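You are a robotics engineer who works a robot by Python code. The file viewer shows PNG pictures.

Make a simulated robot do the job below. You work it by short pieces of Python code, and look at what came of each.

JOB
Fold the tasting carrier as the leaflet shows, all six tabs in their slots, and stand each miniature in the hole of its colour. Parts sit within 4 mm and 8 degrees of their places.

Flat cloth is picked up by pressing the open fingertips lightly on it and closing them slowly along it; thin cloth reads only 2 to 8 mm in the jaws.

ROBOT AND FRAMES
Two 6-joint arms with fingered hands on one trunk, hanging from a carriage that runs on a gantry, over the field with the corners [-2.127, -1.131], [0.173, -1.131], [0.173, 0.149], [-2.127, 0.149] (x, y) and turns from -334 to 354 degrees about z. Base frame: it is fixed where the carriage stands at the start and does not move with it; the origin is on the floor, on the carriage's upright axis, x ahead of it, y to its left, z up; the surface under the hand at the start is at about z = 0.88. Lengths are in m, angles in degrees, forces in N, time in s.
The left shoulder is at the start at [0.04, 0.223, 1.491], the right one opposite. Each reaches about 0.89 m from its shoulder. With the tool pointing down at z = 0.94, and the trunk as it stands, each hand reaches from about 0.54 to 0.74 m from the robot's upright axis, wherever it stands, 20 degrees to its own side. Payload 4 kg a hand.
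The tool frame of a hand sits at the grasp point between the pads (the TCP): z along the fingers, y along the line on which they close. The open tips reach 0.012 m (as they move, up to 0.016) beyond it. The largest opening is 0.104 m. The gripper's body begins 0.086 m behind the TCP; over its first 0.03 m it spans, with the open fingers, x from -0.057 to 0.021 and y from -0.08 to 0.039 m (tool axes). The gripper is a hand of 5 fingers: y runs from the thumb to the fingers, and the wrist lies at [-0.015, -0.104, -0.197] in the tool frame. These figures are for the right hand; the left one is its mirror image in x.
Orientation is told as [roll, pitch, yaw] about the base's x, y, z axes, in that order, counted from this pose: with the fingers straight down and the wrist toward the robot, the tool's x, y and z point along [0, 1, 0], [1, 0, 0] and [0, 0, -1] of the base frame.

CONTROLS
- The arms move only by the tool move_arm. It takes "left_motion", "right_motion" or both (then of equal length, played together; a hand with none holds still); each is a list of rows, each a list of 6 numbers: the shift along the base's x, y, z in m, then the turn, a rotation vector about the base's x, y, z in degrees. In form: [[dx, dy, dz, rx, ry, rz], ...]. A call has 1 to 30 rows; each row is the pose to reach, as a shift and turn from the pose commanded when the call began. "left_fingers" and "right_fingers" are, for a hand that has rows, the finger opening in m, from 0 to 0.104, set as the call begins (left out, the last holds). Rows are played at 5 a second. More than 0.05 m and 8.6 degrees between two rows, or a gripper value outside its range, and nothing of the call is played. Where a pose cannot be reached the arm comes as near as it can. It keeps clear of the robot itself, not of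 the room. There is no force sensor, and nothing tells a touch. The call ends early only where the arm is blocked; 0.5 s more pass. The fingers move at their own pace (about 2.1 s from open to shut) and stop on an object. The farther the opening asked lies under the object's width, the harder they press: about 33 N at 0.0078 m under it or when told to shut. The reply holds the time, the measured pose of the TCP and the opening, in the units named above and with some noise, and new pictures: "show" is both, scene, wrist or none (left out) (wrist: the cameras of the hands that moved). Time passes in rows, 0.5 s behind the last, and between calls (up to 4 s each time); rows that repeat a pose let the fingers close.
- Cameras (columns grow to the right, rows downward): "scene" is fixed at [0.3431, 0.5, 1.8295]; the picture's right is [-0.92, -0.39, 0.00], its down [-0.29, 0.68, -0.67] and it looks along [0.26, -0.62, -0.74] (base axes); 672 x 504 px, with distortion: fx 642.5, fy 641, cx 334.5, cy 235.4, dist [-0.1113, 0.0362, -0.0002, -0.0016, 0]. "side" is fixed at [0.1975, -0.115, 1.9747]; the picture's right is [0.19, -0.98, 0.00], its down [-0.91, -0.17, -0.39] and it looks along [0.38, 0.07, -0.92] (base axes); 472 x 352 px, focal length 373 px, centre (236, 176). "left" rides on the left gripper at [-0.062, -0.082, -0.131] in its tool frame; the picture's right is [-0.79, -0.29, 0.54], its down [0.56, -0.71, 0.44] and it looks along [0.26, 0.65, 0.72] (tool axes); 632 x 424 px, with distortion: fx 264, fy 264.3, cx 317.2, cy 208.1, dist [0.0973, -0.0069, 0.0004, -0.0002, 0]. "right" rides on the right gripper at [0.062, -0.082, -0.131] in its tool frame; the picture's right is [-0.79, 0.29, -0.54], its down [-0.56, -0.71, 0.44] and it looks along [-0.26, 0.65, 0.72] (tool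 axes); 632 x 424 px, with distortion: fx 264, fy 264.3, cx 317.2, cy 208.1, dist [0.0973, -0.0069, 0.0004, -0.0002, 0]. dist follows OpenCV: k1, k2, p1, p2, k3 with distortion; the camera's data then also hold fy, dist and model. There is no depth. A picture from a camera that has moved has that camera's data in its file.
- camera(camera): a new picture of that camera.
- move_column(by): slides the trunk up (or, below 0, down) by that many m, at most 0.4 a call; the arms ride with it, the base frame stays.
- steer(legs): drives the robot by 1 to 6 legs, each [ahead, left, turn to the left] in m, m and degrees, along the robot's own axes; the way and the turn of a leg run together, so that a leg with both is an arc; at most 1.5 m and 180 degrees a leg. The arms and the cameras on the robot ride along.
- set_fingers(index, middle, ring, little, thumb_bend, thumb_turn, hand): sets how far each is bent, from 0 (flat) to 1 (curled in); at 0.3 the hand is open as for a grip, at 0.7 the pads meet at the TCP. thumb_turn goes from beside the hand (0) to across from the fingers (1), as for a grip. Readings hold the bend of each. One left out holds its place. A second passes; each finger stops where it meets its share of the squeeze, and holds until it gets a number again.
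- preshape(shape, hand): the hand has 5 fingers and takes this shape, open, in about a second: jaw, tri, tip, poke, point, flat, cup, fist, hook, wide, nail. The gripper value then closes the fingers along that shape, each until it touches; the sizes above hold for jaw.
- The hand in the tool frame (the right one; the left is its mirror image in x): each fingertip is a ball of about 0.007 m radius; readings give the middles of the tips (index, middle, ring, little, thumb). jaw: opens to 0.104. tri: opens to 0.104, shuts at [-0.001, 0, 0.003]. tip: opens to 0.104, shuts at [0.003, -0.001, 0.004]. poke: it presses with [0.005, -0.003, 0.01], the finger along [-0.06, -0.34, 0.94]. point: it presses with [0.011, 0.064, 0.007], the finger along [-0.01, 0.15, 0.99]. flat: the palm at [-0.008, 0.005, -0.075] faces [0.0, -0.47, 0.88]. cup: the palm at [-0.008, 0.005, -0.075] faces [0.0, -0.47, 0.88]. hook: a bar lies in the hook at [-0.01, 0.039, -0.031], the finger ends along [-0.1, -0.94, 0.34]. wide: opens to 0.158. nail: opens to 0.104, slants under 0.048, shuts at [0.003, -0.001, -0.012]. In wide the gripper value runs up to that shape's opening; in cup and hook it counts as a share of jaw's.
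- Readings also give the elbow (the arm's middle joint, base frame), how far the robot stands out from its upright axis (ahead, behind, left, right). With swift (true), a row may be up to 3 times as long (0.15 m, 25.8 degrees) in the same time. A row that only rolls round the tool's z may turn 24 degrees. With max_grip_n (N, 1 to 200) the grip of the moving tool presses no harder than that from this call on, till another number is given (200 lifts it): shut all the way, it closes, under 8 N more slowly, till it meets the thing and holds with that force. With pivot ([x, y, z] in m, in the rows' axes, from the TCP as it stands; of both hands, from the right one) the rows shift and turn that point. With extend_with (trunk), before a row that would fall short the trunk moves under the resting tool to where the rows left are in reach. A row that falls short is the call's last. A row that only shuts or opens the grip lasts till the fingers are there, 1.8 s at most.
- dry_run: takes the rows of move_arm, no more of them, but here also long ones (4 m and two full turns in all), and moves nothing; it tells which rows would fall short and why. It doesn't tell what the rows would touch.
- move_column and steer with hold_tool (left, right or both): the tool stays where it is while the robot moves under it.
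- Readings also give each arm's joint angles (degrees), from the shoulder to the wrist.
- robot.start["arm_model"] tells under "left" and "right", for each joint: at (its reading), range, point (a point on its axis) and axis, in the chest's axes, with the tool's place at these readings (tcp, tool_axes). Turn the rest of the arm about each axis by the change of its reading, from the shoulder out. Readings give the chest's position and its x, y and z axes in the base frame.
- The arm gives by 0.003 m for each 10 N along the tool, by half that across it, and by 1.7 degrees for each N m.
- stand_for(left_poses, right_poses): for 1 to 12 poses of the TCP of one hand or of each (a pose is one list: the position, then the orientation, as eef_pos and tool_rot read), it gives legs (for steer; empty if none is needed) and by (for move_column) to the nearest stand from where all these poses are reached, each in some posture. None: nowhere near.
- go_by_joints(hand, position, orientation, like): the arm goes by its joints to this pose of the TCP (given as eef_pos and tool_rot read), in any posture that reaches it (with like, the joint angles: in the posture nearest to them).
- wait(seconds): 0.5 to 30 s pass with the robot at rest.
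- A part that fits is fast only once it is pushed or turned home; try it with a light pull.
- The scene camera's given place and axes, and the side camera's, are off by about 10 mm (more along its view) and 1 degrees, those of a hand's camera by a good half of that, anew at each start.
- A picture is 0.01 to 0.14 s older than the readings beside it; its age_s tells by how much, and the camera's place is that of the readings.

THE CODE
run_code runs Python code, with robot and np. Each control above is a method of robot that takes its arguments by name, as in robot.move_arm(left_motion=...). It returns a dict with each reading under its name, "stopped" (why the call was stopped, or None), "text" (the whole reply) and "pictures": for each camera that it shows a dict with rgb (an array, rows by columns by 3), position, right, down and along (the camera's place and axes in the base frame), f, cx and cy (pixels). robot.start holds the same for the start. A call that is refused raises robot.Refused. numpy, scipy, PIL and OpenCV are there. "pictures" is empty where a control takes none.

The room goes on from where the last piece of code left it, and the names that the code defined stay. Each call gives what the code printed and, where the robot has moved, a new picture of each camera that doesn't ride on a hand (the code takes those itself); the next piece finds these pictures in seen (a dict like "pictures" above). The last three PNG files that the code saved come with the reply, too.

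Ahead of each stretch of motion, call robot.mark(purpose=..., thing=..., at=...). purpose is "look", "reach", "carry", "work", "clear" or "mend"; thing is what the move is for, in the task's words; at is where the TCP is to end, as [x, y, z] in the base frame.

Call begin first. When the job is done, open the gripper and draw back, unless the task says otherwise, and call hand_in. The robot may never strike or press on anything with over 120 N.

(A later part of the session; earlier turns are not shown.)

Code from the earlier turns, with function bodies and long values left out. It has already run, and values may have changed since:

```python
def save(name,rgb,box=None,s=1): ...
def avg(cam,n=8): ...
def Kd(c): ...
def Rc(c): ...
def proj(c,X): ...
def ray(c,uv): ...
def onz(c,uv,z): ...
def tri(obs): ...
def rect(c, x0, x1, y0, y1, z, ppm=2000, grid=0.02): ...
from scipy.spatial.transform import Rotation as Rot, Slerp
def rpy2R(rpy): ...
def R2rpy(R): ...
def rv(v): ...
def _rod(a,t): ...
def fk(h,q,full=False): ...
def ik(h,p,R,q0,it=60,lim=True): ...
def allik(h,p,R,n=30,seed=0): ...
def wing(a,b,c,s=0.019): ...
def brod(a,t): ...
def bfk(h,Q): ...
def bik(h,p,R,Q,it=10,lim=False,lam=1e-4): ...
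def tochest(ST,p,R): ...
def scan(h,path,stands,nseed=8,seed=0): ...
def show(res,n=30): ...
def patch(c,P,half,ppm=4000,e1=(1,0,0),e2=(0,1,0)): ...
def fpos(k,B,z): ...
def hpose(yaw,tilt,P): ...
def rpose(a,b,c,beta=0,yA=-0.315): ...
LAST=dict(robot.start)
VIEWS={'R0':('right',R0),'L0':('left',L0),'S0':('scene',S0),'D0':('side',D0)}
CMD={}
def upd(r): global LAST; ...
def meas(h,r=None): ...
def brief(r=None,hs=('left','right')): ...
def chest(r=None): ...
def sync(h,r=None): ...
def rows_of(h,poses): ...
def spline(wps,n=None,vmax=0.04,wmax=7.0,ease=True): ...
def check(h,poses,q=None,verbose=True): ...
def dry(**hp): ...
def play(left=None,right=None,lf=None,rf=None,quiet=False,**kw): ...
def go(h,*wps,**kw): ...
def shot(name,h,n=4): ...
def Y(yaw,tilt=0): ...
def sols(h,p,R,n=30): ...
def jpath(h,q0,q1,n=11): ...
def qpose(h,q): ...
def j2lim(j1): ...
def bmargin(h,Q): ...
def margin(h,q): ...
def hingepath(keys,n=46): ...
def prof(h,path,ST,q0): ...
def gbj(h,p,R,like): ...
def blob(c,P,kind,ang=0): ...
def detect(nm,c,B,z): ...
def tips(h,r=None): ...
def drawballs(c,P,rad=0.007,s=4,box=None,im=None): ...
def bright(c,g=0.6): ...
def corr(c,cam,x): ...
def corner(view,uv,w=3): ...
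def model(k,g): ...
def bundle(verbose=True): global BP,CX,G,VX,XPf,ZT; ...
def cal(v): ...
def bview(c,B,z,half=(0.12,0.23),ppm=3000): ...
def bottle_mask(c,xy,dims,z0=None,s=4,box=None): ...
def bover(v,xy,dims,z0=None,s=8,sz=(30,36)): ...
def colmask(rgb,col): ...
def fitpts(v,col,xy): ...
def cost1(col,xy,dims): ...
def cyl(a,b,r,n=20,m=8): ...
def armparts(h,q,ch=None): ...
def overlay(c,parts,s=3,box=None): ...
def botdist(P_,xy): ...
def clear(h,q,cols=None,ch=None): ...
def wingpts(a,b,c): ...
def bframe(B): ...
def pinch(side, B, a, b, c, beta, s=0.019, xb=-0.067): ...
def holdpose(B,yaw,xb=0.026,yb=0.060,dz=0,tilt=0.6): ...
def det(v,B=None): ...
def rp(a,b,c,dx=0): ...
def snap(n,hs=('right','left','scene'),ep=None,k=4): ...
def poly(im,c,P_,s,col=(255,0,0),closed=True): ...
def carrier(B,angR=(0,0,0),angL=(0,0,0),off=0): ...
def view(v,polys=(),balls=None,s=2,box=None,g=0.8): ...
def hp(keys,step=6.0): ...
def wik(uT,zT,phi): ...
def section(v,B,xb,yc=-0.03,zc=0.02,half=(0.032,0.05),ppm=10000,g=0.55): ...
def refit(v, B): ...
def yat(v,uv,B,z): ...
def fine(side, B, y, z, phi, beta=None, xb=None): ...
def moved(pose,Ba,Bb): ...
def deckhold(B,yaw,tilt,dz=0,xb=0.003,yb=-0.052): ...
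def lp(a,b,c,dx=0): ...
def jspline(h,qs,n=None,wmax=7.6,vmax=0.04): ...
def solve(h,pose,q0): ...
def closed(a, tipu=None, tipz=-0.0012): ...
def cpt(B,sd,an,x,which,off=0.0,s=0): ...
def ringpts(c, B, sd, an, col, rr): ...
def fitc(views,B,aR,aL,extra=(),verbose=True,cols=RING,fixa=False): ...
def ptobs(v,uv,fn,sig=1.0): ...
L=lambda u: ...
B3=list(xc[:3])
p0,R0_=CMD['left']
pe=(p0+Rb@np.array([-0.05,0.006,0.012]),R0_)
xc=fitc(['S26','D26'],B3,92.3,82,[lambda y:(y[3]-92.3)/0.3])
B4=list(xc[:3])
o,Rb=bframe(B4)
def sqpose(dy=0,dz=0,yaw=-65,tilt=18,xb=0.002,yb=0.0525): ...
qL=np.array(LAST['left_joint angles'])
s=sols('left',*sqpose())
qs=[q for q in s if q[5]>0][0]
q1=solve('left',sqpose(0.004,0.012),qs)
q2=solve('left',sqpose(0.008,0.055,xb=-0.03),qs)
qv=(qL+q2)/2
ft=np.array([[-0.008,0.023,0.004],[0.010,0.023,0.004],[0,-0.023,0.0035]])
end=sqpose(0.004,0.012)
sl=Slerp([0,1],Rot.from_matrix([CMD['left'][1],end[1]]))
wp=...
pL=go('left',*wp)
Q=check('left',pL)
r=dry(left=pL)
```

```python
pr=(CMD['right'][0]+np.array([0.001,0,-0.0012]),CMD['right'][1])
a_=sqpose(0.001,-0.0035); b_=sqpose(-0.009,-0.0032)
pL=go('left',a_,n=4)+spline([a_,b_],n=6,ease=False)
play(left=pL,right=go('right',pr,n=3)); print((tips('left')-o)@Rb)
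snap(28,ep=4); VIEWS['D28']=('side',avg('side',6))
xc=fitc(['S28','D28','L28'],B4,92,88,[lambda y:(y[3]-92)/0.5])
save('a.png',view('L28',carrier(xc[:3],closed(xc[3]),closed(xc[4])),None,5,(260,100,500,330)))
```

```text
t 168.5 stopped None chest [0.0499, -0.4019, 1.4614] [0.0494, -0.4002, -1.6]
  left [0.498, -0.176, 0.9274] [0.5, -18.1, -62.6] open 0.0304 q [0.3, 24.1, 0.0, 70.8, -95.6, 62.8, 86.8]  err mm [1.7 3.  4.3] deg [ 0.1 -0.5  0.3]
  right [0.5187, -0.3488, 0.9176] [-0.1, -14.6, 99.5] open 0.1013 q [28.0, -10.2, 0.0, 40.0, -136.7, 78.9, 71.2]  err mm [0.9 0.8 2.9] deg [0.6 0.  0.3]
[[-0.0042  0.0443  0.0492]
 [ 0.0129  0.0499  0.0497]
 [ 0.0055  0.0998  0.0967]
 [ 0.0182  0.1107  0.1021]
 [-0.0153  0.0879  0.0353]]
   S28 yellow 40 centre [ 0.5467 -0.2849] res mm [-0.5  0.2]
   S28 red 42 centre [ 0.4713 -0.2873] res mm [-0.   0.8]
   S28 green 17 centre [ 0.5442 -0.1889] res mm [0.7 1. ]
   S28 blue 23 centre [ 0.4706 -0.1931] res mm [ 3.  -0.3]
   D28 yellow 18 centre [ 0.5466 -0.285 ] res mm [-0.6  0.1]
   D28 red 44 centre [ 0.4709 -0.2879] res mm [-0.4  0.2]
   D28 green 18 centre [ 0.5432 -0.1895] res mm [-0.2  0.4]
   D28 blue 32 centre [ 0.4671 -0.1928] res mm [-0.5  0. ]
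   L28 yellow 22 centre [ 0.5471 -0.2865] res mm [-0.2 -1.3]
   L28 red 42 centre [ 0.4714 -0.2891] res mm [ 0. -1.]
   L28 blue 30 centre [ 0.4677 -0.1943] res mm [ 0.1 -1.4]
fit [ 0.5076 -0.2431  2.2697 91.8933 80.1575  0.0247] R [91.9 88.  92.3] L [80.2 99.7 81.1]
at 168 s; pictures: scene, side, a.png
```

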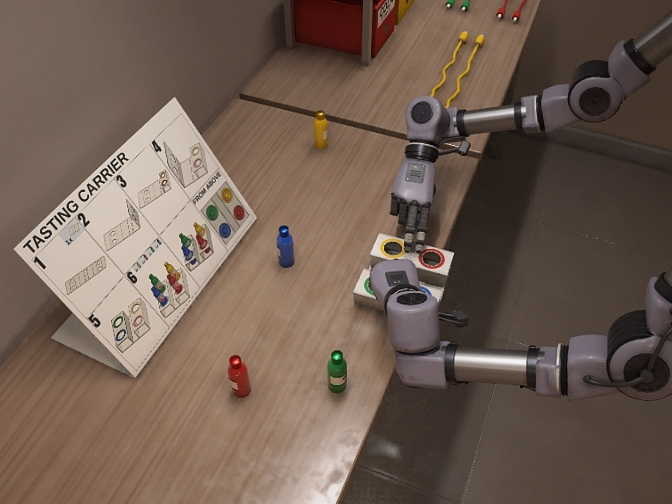

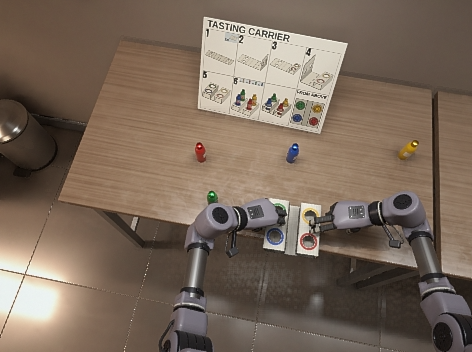

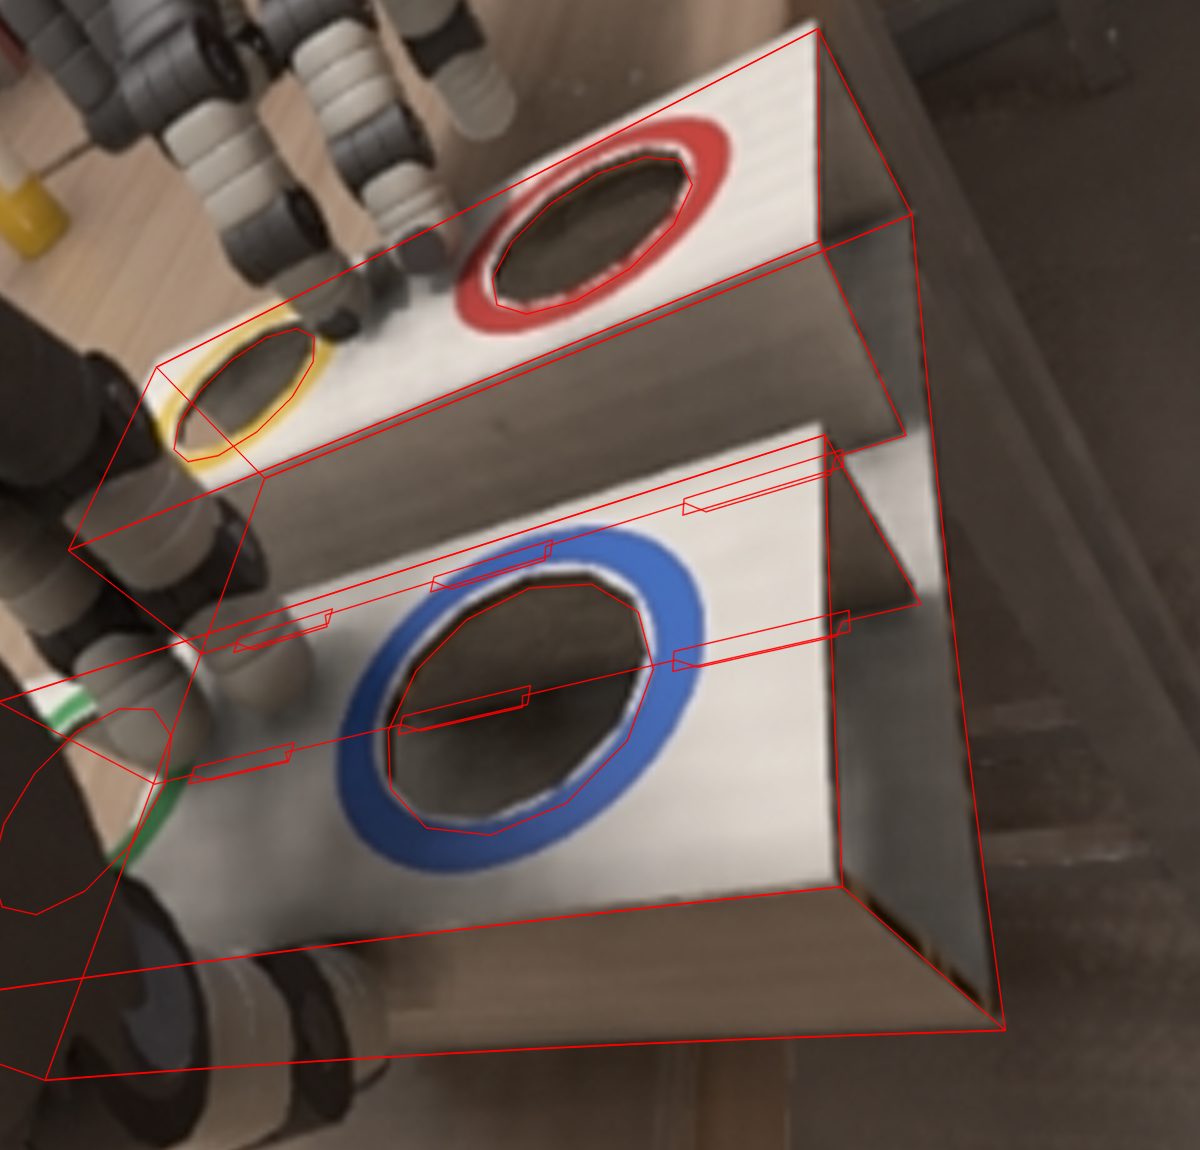

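```python
play(left=go('left',sqpose(-0.015,-0.0032),n=5,ease=False)); print((tips('left')-o)@Rb); print(LAST['left_fingertips'],LAST['left_bend']); print((tips('right')[:2]-o)@Rb)
snap(29,ep=4); VIEWS['D29']=('side',avg('side',6))
xc=fitc(['S29','D29'],B4,92,84,[lambda y:(y[3]-92)/0.5])
save('a.png',view('L29',carrier(B4,closed(92),closed(80)),None,5,(260,100,500,330)))
save('b.png',view('R29',carrier(B4,closed(92),closed(80)),None,5,(190,70,420,260)))
```

```text
t 170.0 stopped None chest [0.0501, -0.4017, 1.4613] [0.0494, -0.4002, -1.6]
  left [0.4983, -0.1819, 0.9271] [0.4, -18.2, -62.6] open 0.0291 q [0.1, 23.6, 0.0, 71.4, -96.3, 62.7, 87.4]  err mm [1.7 3.1 4. ] deg [-0.  -0.4  0.3]
  right [0.5206, -0.3486, 0.9171] [-0.3, -14.5, 99.3] open 0.1012 q [28.0, -10.2, 0.0, 40.1, -136.8, 78.8, 71.4]  err mm [2.8 1.  2.4] deg [ 0.5 -0.2  0. ]
[[-0.005   0.0397  0.0486]
 [ 0.0088  0.0493  0.0492]
 [ 0.0058  0.0958  0.1046]
 [ 0.0185  0.1057  0.1083]
 [-0.0152  0.082   0.035 ]]
[[-0.0075, 0.02, 0.0035], [0.0091, 0.0175, 0.0022], [0.0267, -0.0064, -0.0639], [0.0424, -0.0086, -0.0684], [0.0013, -0.0248, 0.0032]] [0.6, 0.62, 1.0, 1.0, 0.57, 1.0]
[[-0.0082 -0.0514  0.0473]
 [ 0.0113 -0.0472  0.0463]]
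   S29 yellow 38 centre [ 0.5478 -0.2876] res mm [-0.7  0.3]
   S29 red 41 centre [ 0.4729 -0.2922] res mm [0.2 0.3]
   S29 green 19 centre [ 0.5432 -0.1926] res mm [0.4 0.1]
   S29 blue 22 centre [ 0.468  -0.1973] res mm [1.  0.1]
   D29 yellow 12 centre [ 0.5486 -0.2879] res mm [ 0.1 -0. ]
   D29 red 39 centre [ 0.4725 -0.2928] res mm [-0.2 -0.4]
   D29 green 19 centre [ 0.5406 -0.192 ] res mm [-2.1  0.8]
   D29 blue 30 centre [ 0.4667 -0.1977] res mm [-0.3 -0.4]
fit [ 0.508  -0.2468  3.4367 91.9916 80.0429  0.0247] R [92.  87.9 92.4] L [80.  99.8 80.9]
at 170 s; pictures: scene, side, a.png, b.png
```

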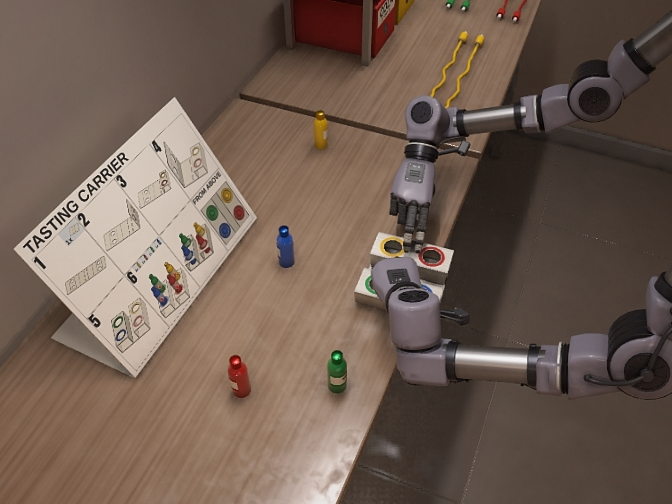

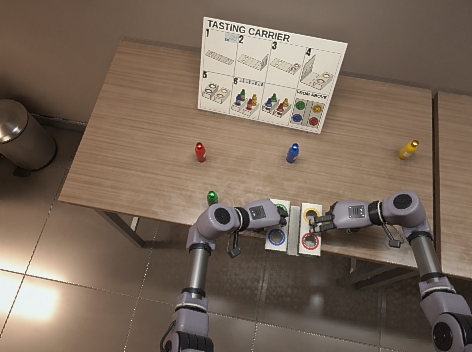

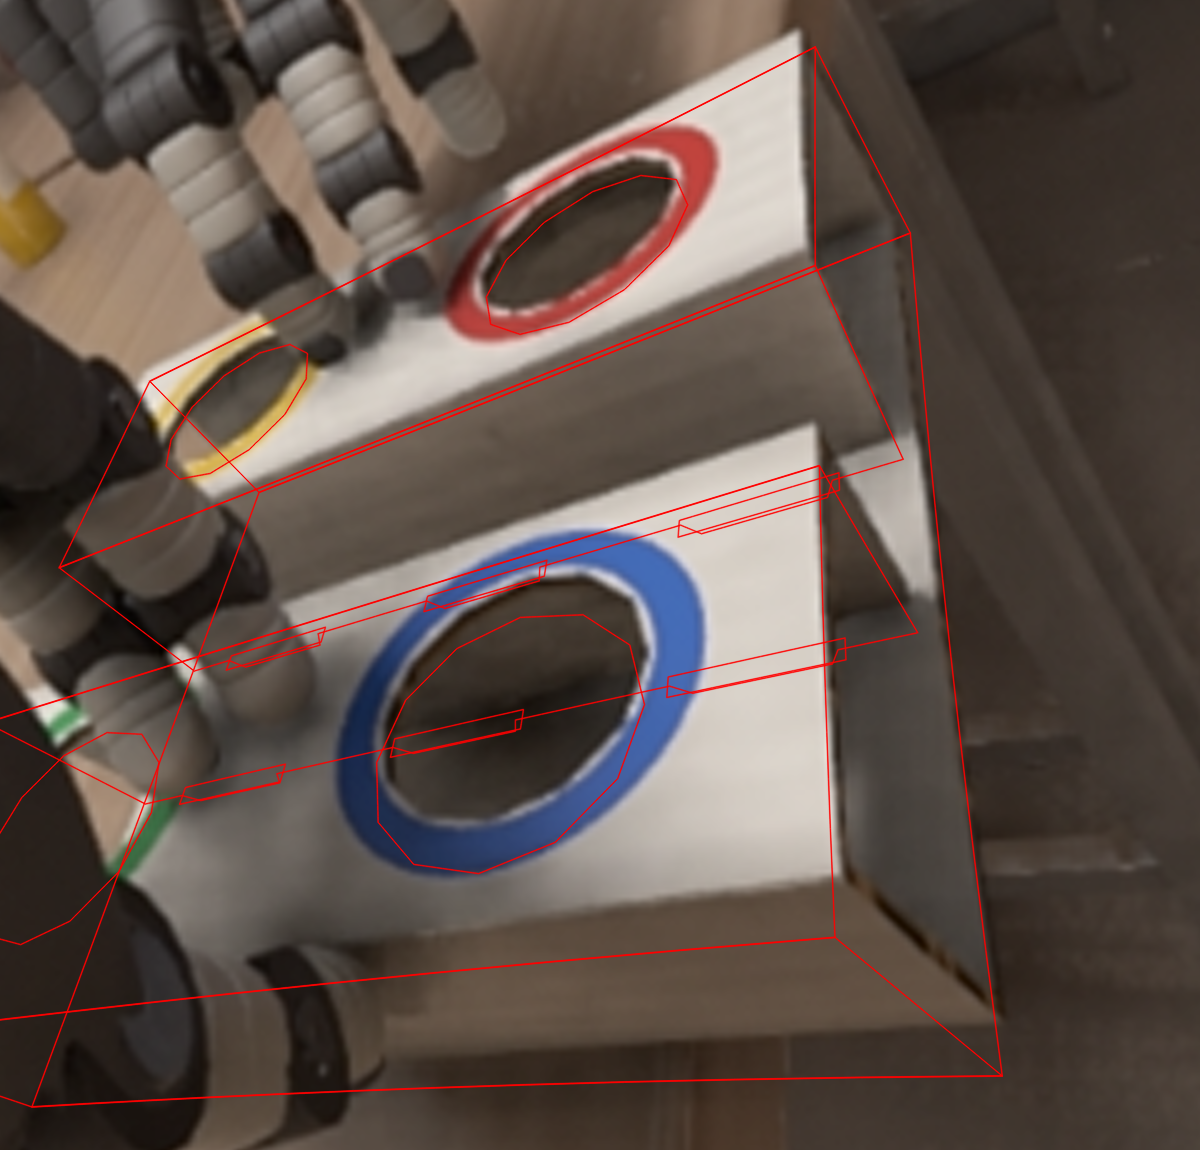

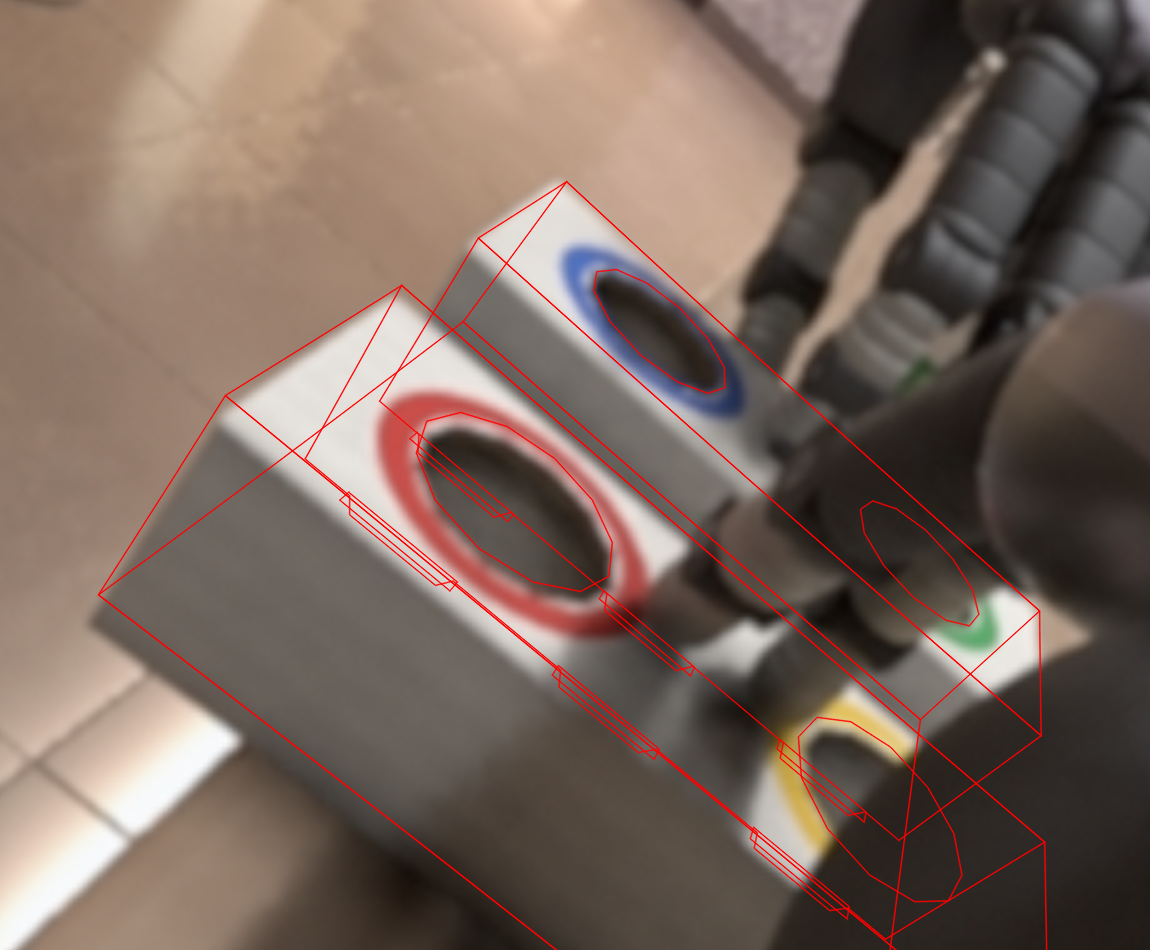

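```python
B5=list(xc[:3]); o,Rb=bframe(B5)
def pin(x,y,z,phi,beta=-4,gam=8,B=None):
    B=B5 if B is None else B
    p,R=fine(1,B,y,z,phi,beta,x); return p,rv([0,0,-gam])@R
for t in ((-0.069,0.020,0.022,263),(-0.069,0.015,0.03,280),(-0.10,0.025,0.025,263)):
    print([ (q.round(0).tolist(),margin('left',q).min().round(0)) for q in sols('left',*pin(*t))])
# right hand: nearer the inner wall of the right tube
Rr=CMD['right'][1]; tr=(tips('right')[:2]-o)@Rb; print(tr)
sh=Rb@np.array([-0.006,0.020,0]); p0=CMD['right'][0]
pR=go('right',(p0+np.array([0,0,0.008]),Rr),(p0+sh+np.array([0,0,0.008]),Rr),(p0+sh+np.array([0,0,0.0]),Rr),n=8)
check('right',pR)
p0,R0_=CMD['left']; end=pin(-0.105,0.026,0.024,263); sl=Slerp([0,1],Rot.from_matrix([R0_,end[1]]))
wp=[(p0+np.array([-0.002,0.008,0.016]),R0_),(p0+np.array([-0.04,0.0,0.04]),sl(0.2).as_matrix()),(np.array([0.405,-0.205,0.955]),sl(0.6).as_matrix()),(np.array([0.39,-0.222,0.92]),sl(0.9).as_matrix()),end]
pL=go('left',*wp); Q=check('left',pL)
for p,R in pL: print(((p+ft@R.T-o)@Rb)[[0,2]].round(3).tolist())
r=dry(left=pL,right=pR+[pR[-1]]*(len(pL)-len(pR)))
```

```text
[([-20.0, 15.0, 0.0, 81.0, 134.0, -50.0, 149.0], np.float64(23.0)), ([-18.0, 4.0, 0.0, 62.0, -46.0, 60.0, -49.0], np.float64(15.0))]
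[([-24.0, 12.0, 0.0, 96.0, 111.0, -38.0, 156.0], np.float64(16.0)), ([-22.0, 4.0, 0.0, 73.0, -57.0, 47.0, -52.0], np.float64(15.0))]
[([-24.0, 16.0, 0.0, 84.0, 137.0, -50.0, 147.0], np.float64(25.0)), ([-23.0, 4.0, 0.0, 66.0, -45.0, 60.0, -50.0], np.float64(15.0))]
[[-0.0095 -0.047   0.0473]
 [ 0.0101 -0.0433  0.0463]]
right n 8 min margin [92.  2. 39. 25. 35. 98.] max step 1.5 err 0.0 end [  27.  -12.    0.   41. -139.   78.   73.]
left n 15 min margin [34. 15. 49. 68. 52. 83.] max step 14.2 err 0.0 end [-23.   4.   0.  66. -45.  61. -50.]
[[-0.007, 0.045, 0.058], [-0.017, 0.089, 0.044]]
[[-0.015, 0.045, 0.072], [-0.024, 0.089, 0.058]]
[[-0.033, 0.043, 0.081], [-0.04, 0.087, 0.068]]
[[-0.049, 0.04, 0.084], [-0.054, 0.084, 0.071]]
[[-0.061, 0.037, 0.083], [-0.065, 0.082, 0.071]]
[[-0.073, 0.034, 0.081], [-0.075, 0.079, 0.07]]
[[-0.084, 0.031, 0.078], [-0.084, 0.076, 0.068]]
[[-0.094, 0.027, 0.075], [-0.092, 0.073, 0.067]]
[[-0.101, 0.023, 0.072], [-0.098, 0.069, 0.065]]
[[-0.107, 0.019, 0.066], [-0.103, 0.066, 0.061]]
[[-0.112, 0.015, 0.056], [-0.107, 0.062, 0.053]]
[[-0.115, 0.011, 0.045], [-0.11, 0.058, 0.043]]
[[-0.116, 0.007, 0.033], [-0.11, 0.053, 0.033]]
[[-0.11, 0.004, 0.024], [-0.103, 0.05, 0.025]]
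[[-0.105, 0.002, 0.019], [-0.098, 0.048, 0.021]]
dry: every row is in reach
left fingertips at the last pose, as now bent (base frame): [[0.404, -0.248, 0.901], [0.404, -0.244, 0.918], [0.341, -0.212, 0.936], [0.338, -0.207, 0.951], [0.407, -0.202, 0.904]]
right fingertips at the last pose, as now bent (base frame): [[0.492, -0.275, 0.926], [0.512, -0.27, 0.926], [0.541, -0.345, 0.967], [0.557, -0.347, 0.973], [0.521, -0.387, 0.9]]
at 170 s; pictures: scene, side
```

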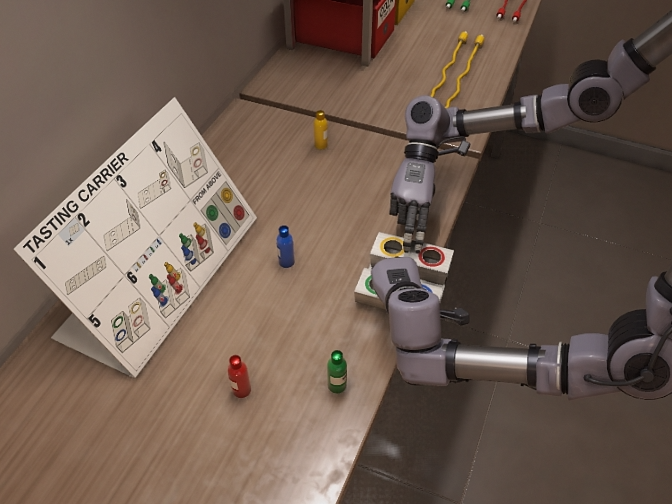

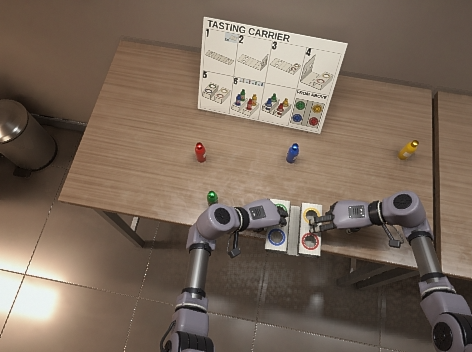

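```python
robot.mark(purpose='mend',thing='left tube of the tasting carrier',at=pin(-0.069,0.020,0.022,263)[0].tolist())
play(left=pL,right=[CMD['right']]*3+pR); print((tips('right')[:2]-o)@Rb)
snap(30,ep=4); VIEWS['D30']=('side',avg('side',6))
xc=fitc(['S30','D30'],B5,92,80,[lambda y:(y[3]-92)/0.5])
B5=list(xc[:3]); o,Rb=bframe(B5)
save('a.png',section('L30',B5,-0.075,yc=0.0,zc=0.02,half=(0.03,0.09),ppm=8000,g=0.7))
save('b.png',view('S30',carrier(B5,closed(92),closed(80)),None,6,(330,220,510,370)))
```

```text
t 173.5 stopped None chest [0.0498, -0.4023, 1.4613] [0.0494, -0.4002, -1.6]
  left [0.4021, -0.2256, 0.9053] [86.4, -7.1, -94.5] open 0.0308 q [-22.8, 4.5, 0.0, 65.7, -44.5, 61.1, -50.3]  err mm [ 0.5  1.5 -0. ] deg [-0.1 -0.4  0.1]
  right [0.5133, -0.3277, 0.9177] [-0.2, -14.5, 99.3] open 0.1013 q [27.1, -12.3, 0.0, 40.6, -138.6, 77.6, 72.2]  err mm [2.7 2.3 3. ] deg [ 0.5 -0.1  0.1]
[[-0.0155 -0.0257  0.0479]
 [ 0.0045 -0.0212  0.0473]]
   S30 yellow 40 centre [ 0.548  -0.2867] res mm [0.  0.2]
   S30 red 34 centre [ 0.4725 -0.2917] res mm [0.2 0.2]
   S30 green 48 centre [ 0.5419 -0.1916] res mm [0.2 0.2]
   S30 blue 48 centre [ 0.4663 -0.1966] res mm [0.3 0.3]
   D30 red 33 centre [ 0.472  -0.2923] res mm [-0.2 -0.4]
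   D30 green 48 centre [ 0.5414 -0.1922] res mm [-0.3 -0.3]
   D30 blue 48 centre [ 0.4657 -0.1971] res mm [-0.2 -0.2]
fit [ 0.5073 -0.2461  3.8031 92.0278 80.054   0.0246] R [92.  87.9 92.5] L [80.1 99.8 81. ]
at 173 s; pictures: scene, side, a.png, b.png
```

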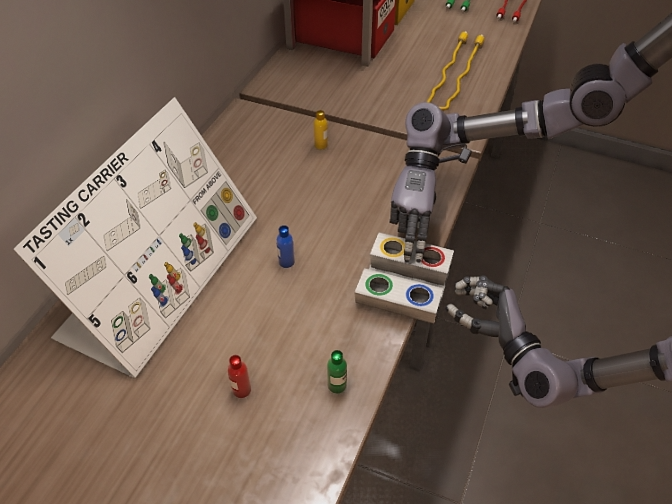

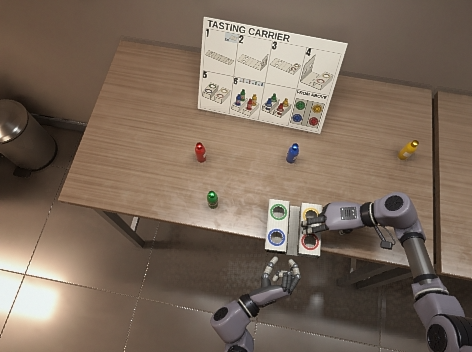

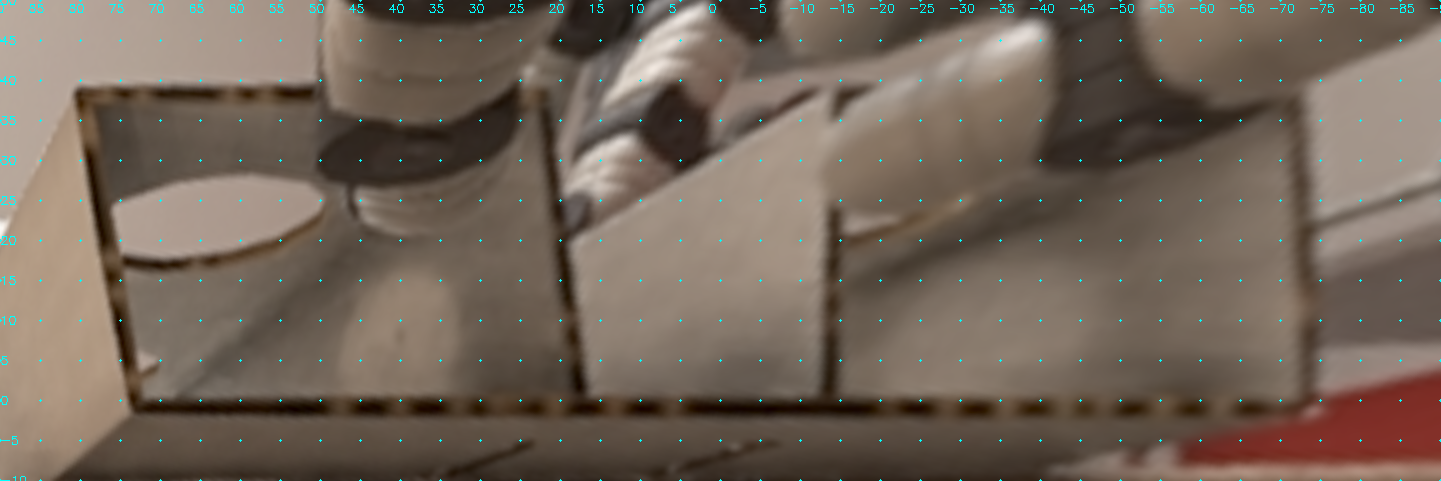

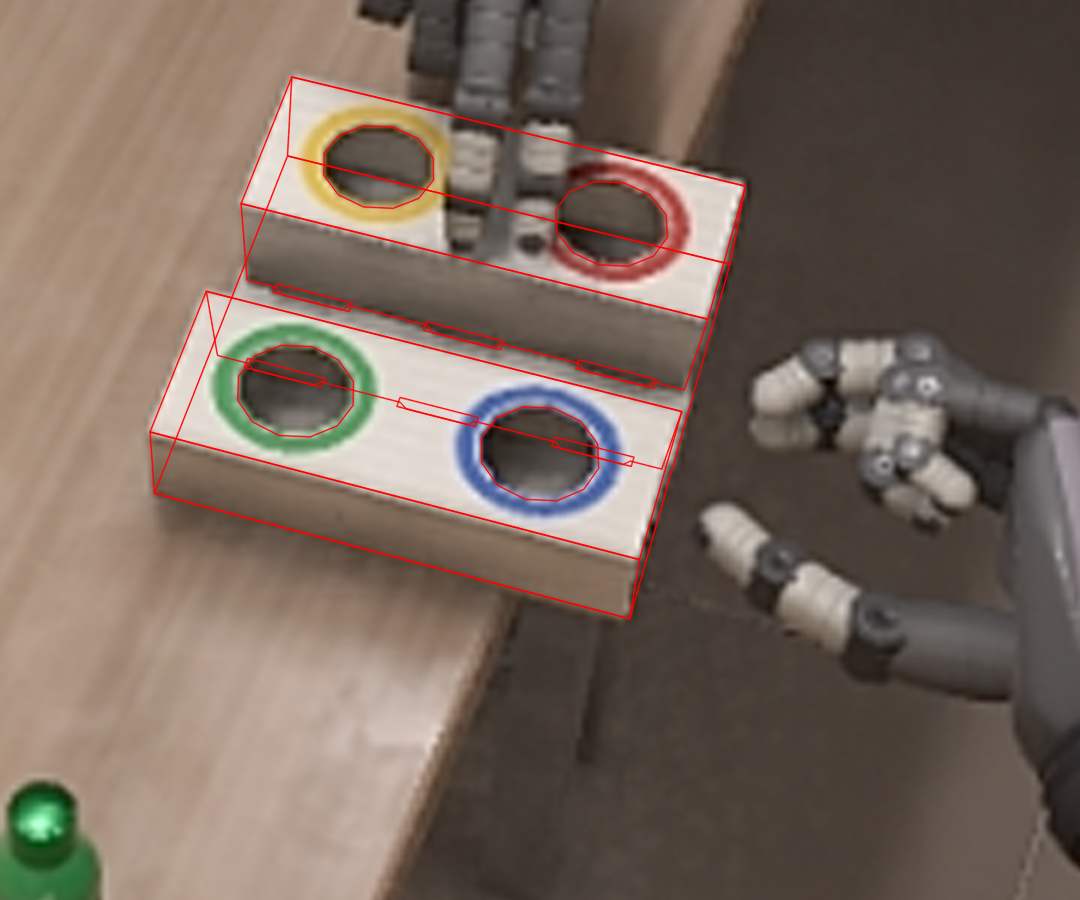

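```python
CMD['left']=(CMD['left'][0]+np.array([0.0003,0.0008,0]),CMD['left'][1])
pL=go('left',pin(-0.088,0.0225,0.022,263),pin(-0.069,0.021,0.0215,263),n=7)
play(left=pL,lf=0.008); print((tips('left')-o)@Rb)
pr=(CMD['right'][0]+np.array([0.0005,0,-0.003]),CMD['right'][1])
play(left=[CMD['left']]*3,right=go('right',pr,n=3),lf=0.0); print((tips('left')-o)@Rb); print((tips('right')[:2]-o)@Rb,LAST['right_bend'])
snap(31,ep=4)
save('a.png',section('L31',B5,-0.075,yc=0.0,zc=0.02,half=(0.03,0.09),ppm=8000,g=0.7))
save('b.png',view('S31',carrier(B5,closed(92),closed(80)),None,6,(330,220,510,370)))
```

```text
t 176.0 stopped None chest [0.05, -0.4023, 1.4613] [0.0494, -0.4002, -1.6]
  left [0.4368, -0.2296, 0.9026] [86.4, -7.1, -93.9] open 0.0075 q [-17.8, 3.9, 0.0, 62.1, -45.3, 59.9, -49.3]  err mm [-0.2  0.1 -0.2] deg [-0.1 -0.4  0.3]
  right [0.5143, -0.328, 0.9167] [-0.3, -14.4, 99.1] open 0.1008 q [27.1, -12.3, 0.0, 40.6, -138.5, 77.4, 72.4]  err mm [3.7 2.  2. ] deg [ 0.4 -0.2 -0.2]
[[-0.0675  0.0091  0.0169]
 [-0.0661  0.0106  0.0327]
 [-0.1216  0.0392  0.0495]
 [-0.125   0.0446  0.0648]
 [-0.065   0.0319  0.0199]]
t 177.1 stopped None chest [0.0501, -0.4024, 1.4613] [0.0494, -0.4002, -1.6]
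  left [0.4368, -0.2297, 0.9021] [86.4, -7.1, -93.9] open 0.0002 q [-17.8, 3.9, 0.0, 62.0, -45.3, 59.8, -49.4]  err mm [-0.2 -0.  -0.7] deg [-0.1 -0.4  0.3]
  right [0.514, -0.3287, 0.917] [-0.3, -15.0, 99.3] open 0.1014 q [27.7, -12.1, 0.0, 39.3, -137.6, 77.1, 71.4]  err mm [2.9 1.3 5.3] deg [ 1.  -0.1  0. ]
[[-0.0676  0.013   0.0165]
 [-0.0654  0.0157  0.0305]
 [-0.1249  0.0391  0.0494]
 [-0.1287  0.0446  0.0657]
 [-0.0661  0.0261  0.0209]]
[[-0.0144 -0.0275  0.0477]
 [ 0.0059 -0.0228  0.0472]] [0.31, 0.29, 0.95, 0.96, 0.29, 0.98]
at 177 s; pictures: scene, side, a.png, b.png
```

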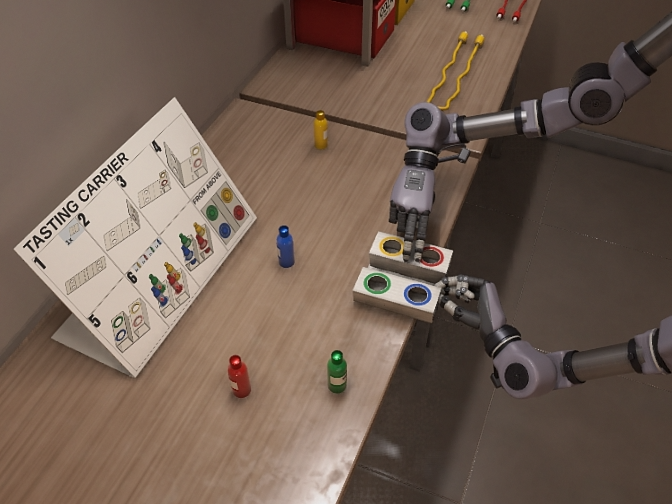

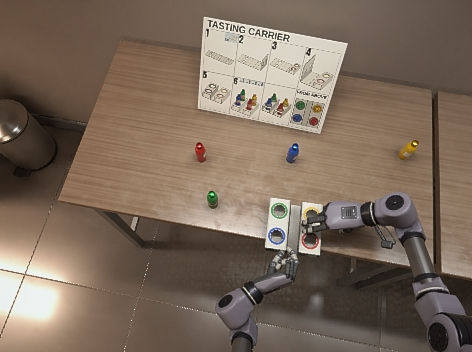

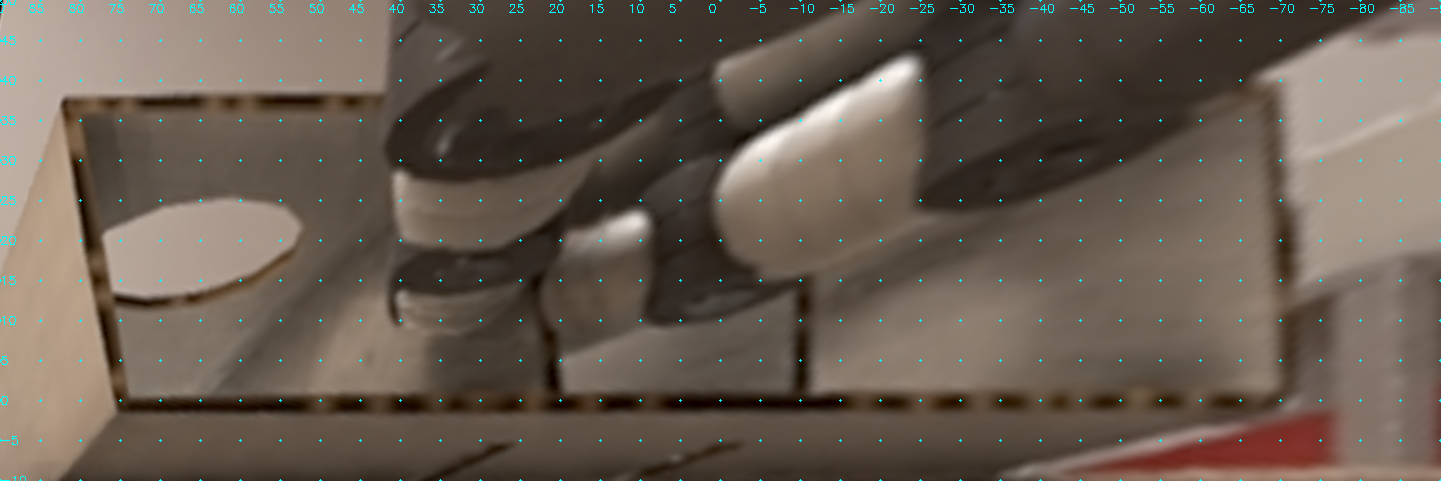

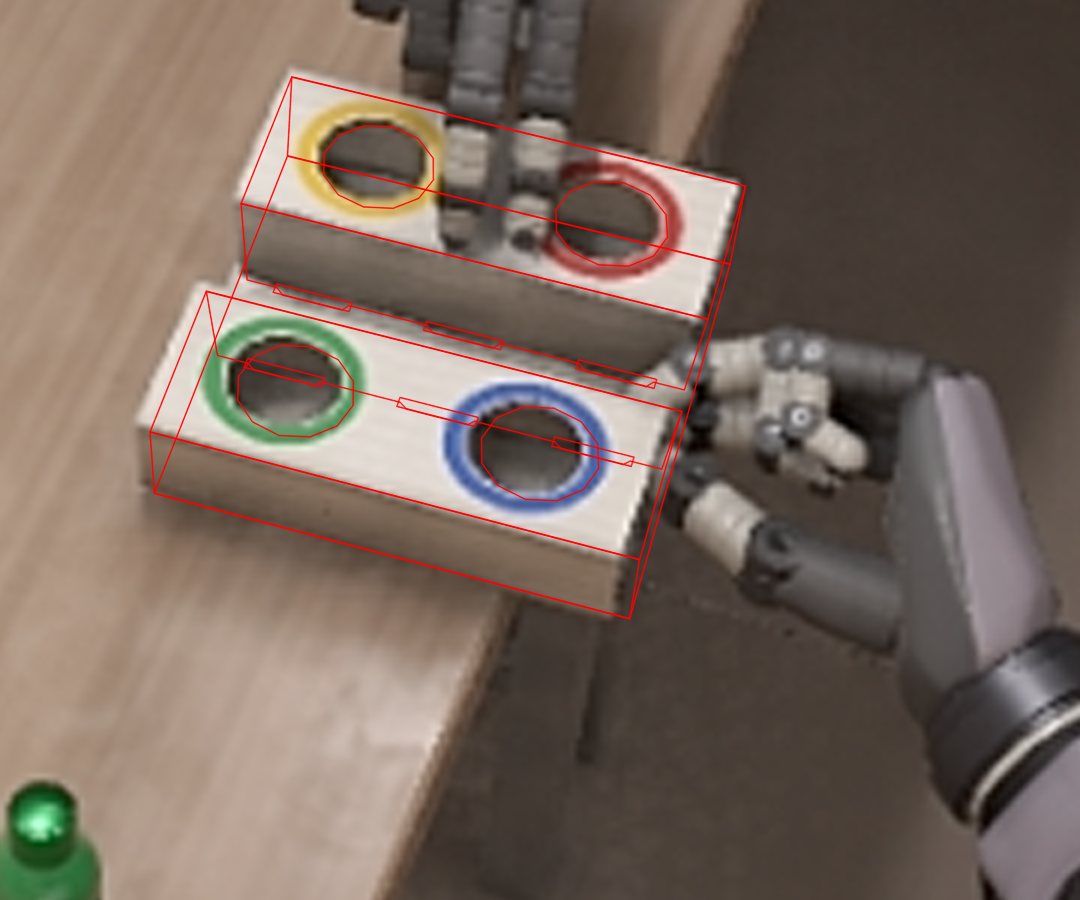

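```python
VIEWS['D31']=('side',avg('side',6))
xc=fitc(['S31','D31'],B5,92,80,[lambda y:(y[3]-92)/0.5]); B5=list(xc[:3]); o,Rb=bframe(B5)
print((tips('left')-o)@Rb,Rb.T@(CMD['left'][0]-o)); print((tips('right')[:2]-o)@Rb)
save('a.png',view('R31',carrier(B5,closed(92),closed(80)),tips('left')[[0,1,4]],8,(220,70,370,190),0.6))
save('b.png',view('S31',[],tips('left')[[0,1,4]],14,(420,255,490,325),0.8))
```

```text
S31 yellow 38 centre [ 0.5502 -0.2883] res mm [-0.   0.2]
   S31 red 32 centre [ 0.4746 -0.2916] res mm [0.2 0.3]
   S31 green 48 centre [ 0.546  -0.1932] res mm [0.2 0.1]
   S31 blue 48 centre [ 0.4702 -0.1964] res mm [0.2 0.3]
   D31 yellow 9 centre [ 0.5502 -0.2885] res mm [-0. -0.]
   D31 red 29 centre [ 0.4744 -0.2923] res mm [ 0.  -0.3]
   D31 green 48 centre [ 0.5455 -0.1936] res mm [-0.3 -0.3]
   D31 blue 48 centre [ 0.4698 -0.197 ] res mm [-0.2 -0.2]
fit [ 0.5103 -0.2468  2.6234 92.0288 80.0536  0.0246] R [92.  87.9 92.5] L [80.1 99.8 81. ]
[[-0.0708  0.0125  0.0165]
 [-0.0687  0.0152  0.0305]
 [-0.1287  0.0374  0.0494]
 [-0.1326  0.0429  0.0657]
 [-0.0697  0.0256  0.0209]] [-0.0724  0.0204  0.0215]
[[-0.0168 -0.027   0.0477]
 [ 0.0034 -0.0219  0.0472]]
at 177 s; pictures: a.png, b.png
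```

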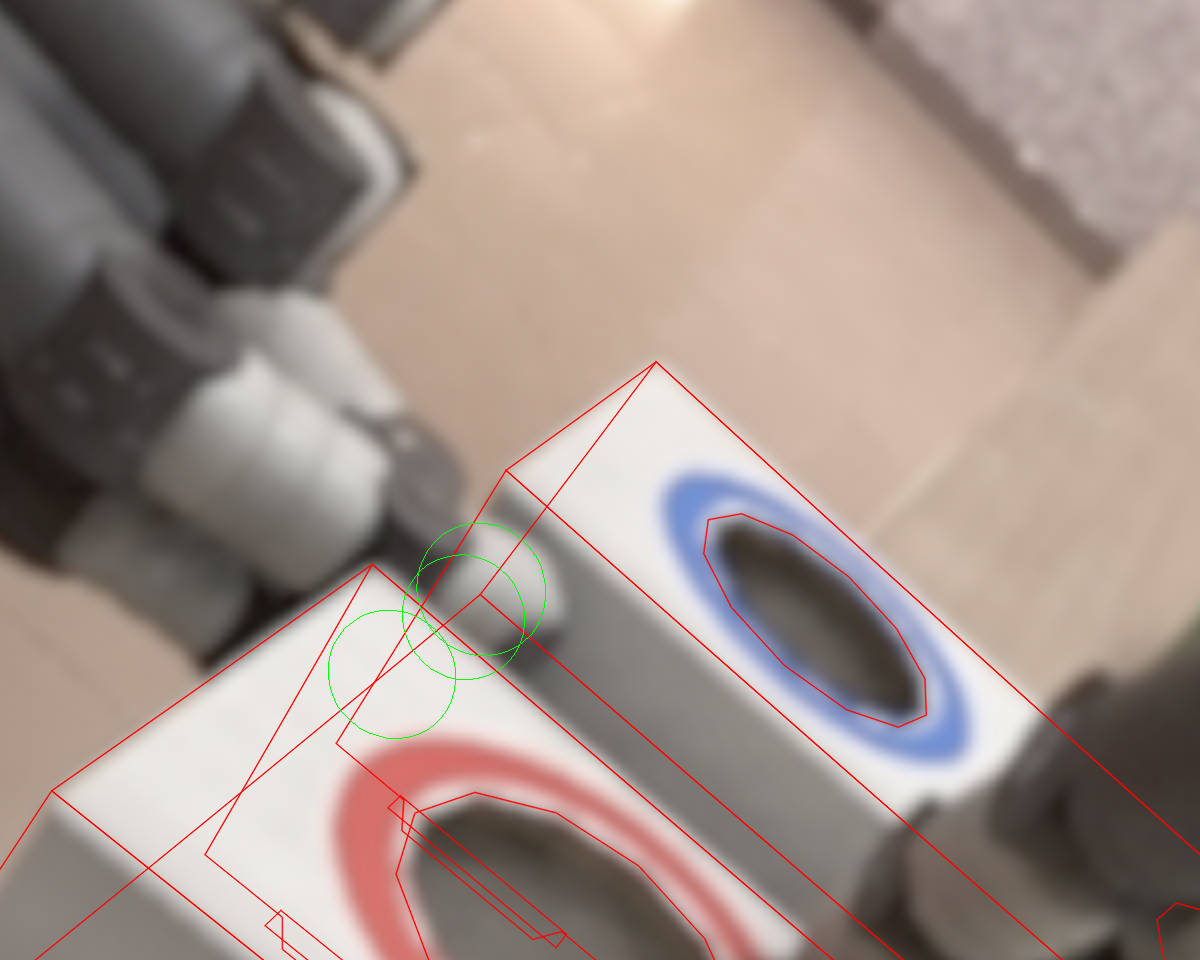

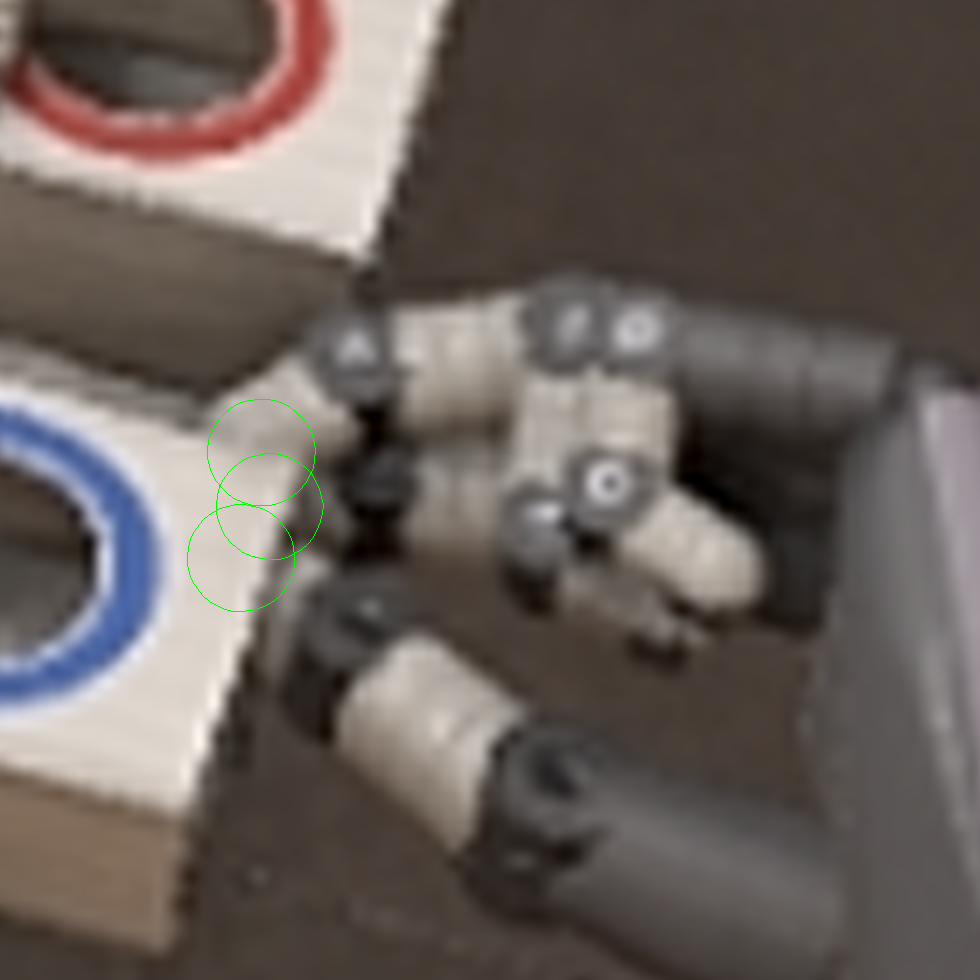

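```python
r=upd(robot.set_fingers(thumb_bend=0.64,hand='left')); print(r['left_fingertips'])
play(left=go('left',pin(-0.0695,0.0200,0.0215,263),n=2,ease=False),quiet=True)
play(left=[CMD['left']]*3,lf=0.0); print((tips('left')-o)@Rb)
play(left=go('left',pin(-0.0695,0.0206,0.0265,263),n=5,ease=False)); print((tips('left')-o)@Rb); print((tips('right')[:2]-o)@Rb)
snap(32,ep=4)
save('a.png',section('L32',B5,-0.075,yc=0.0,zc=0.02,half=(0.03,0.09),ppm=8000,g=0.7))
save('b.png',view('S32',carrier(B5,closed(92),closed(80)),None,6,(330,220,510,370)))
```

```text
[[-0.0056, 0.0084, 0.0037], [0.0104, 0.0068, 0.0037], [0.026, -0.0069, -0.0594], [0.0425, -0.0098, -0.0649], [0.003, -0.0149, 0.0031]]
t 180.6 stopped None chest [0.0501, -0.402, 1.4613] [0.0494, -0.4002, -1.6]
  left [0.4407, -0.2307, 0.9033] [86.4, -7.2, -95.5] open 0.001 q [-17.0, 4.5, 0.0, 61.2, -46.4, 60.9, -48.4]  err mm [ 0.8 -0.7  0.5] deg [-0.2 -0.4 -0.1]
  right [0.5159, -0.3268, 0.9169] [-0.4, -15.3, 99.4] open 0.101 q [27.6, -12.2, 0.0, 39.2, -137.5, 77.0, 71.3]  err mm [4.8 3.2 5.2] deg [ 1.3 -0.2  0.1]
[[-0.0674  0.0113  0.0166]
 [-0.0651  0.0142  0.0325]
 [-0.1243  0.0379  0.0505]
 [-0.1281  0.0434  0.0669]
 [-0.066   0.0243  0.0213]]
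t 181.9 stopped None chest [0.0501, -0.4024, 1.4613] [0.0494, -0.4002, -1.6]
  left [0.4396, -0.2295, 0.9079] [86.4, -7.2, -95.6] open 0.0005 q [-17.7, 4.7, 0.0, 62.9, -46.6, 60.4, -47.5]  err mm [-0.3 -0.1  0.1] deg [-0.2 -0.4 -0.2]
  right [0.5155, -0.3271, 0.9173] [-0.4, -15.3, 99.4] open 0.1012 q [27.6, -12.1, 0.0, 39.2, -137.5, 77.1, 71.3]  err mm [4.4 2.9 5.6] deg [ 1.3 -0.2  0.1]
[[-0.0673  0.0131  0.0208]
 [-0.0662  0.0154  0.0371]
 [-0.1313  0.0382  0.0566]
 [-0.1344  0.0433  0.0721]
 [-0.0671  0.0255  0.0259]]
[[-0.0153 -0.0255  0.0483]
 [ 0.0045 -0.0215  0.0474]]
at 182 s; pictures: scene, side, a.png, b.png
```

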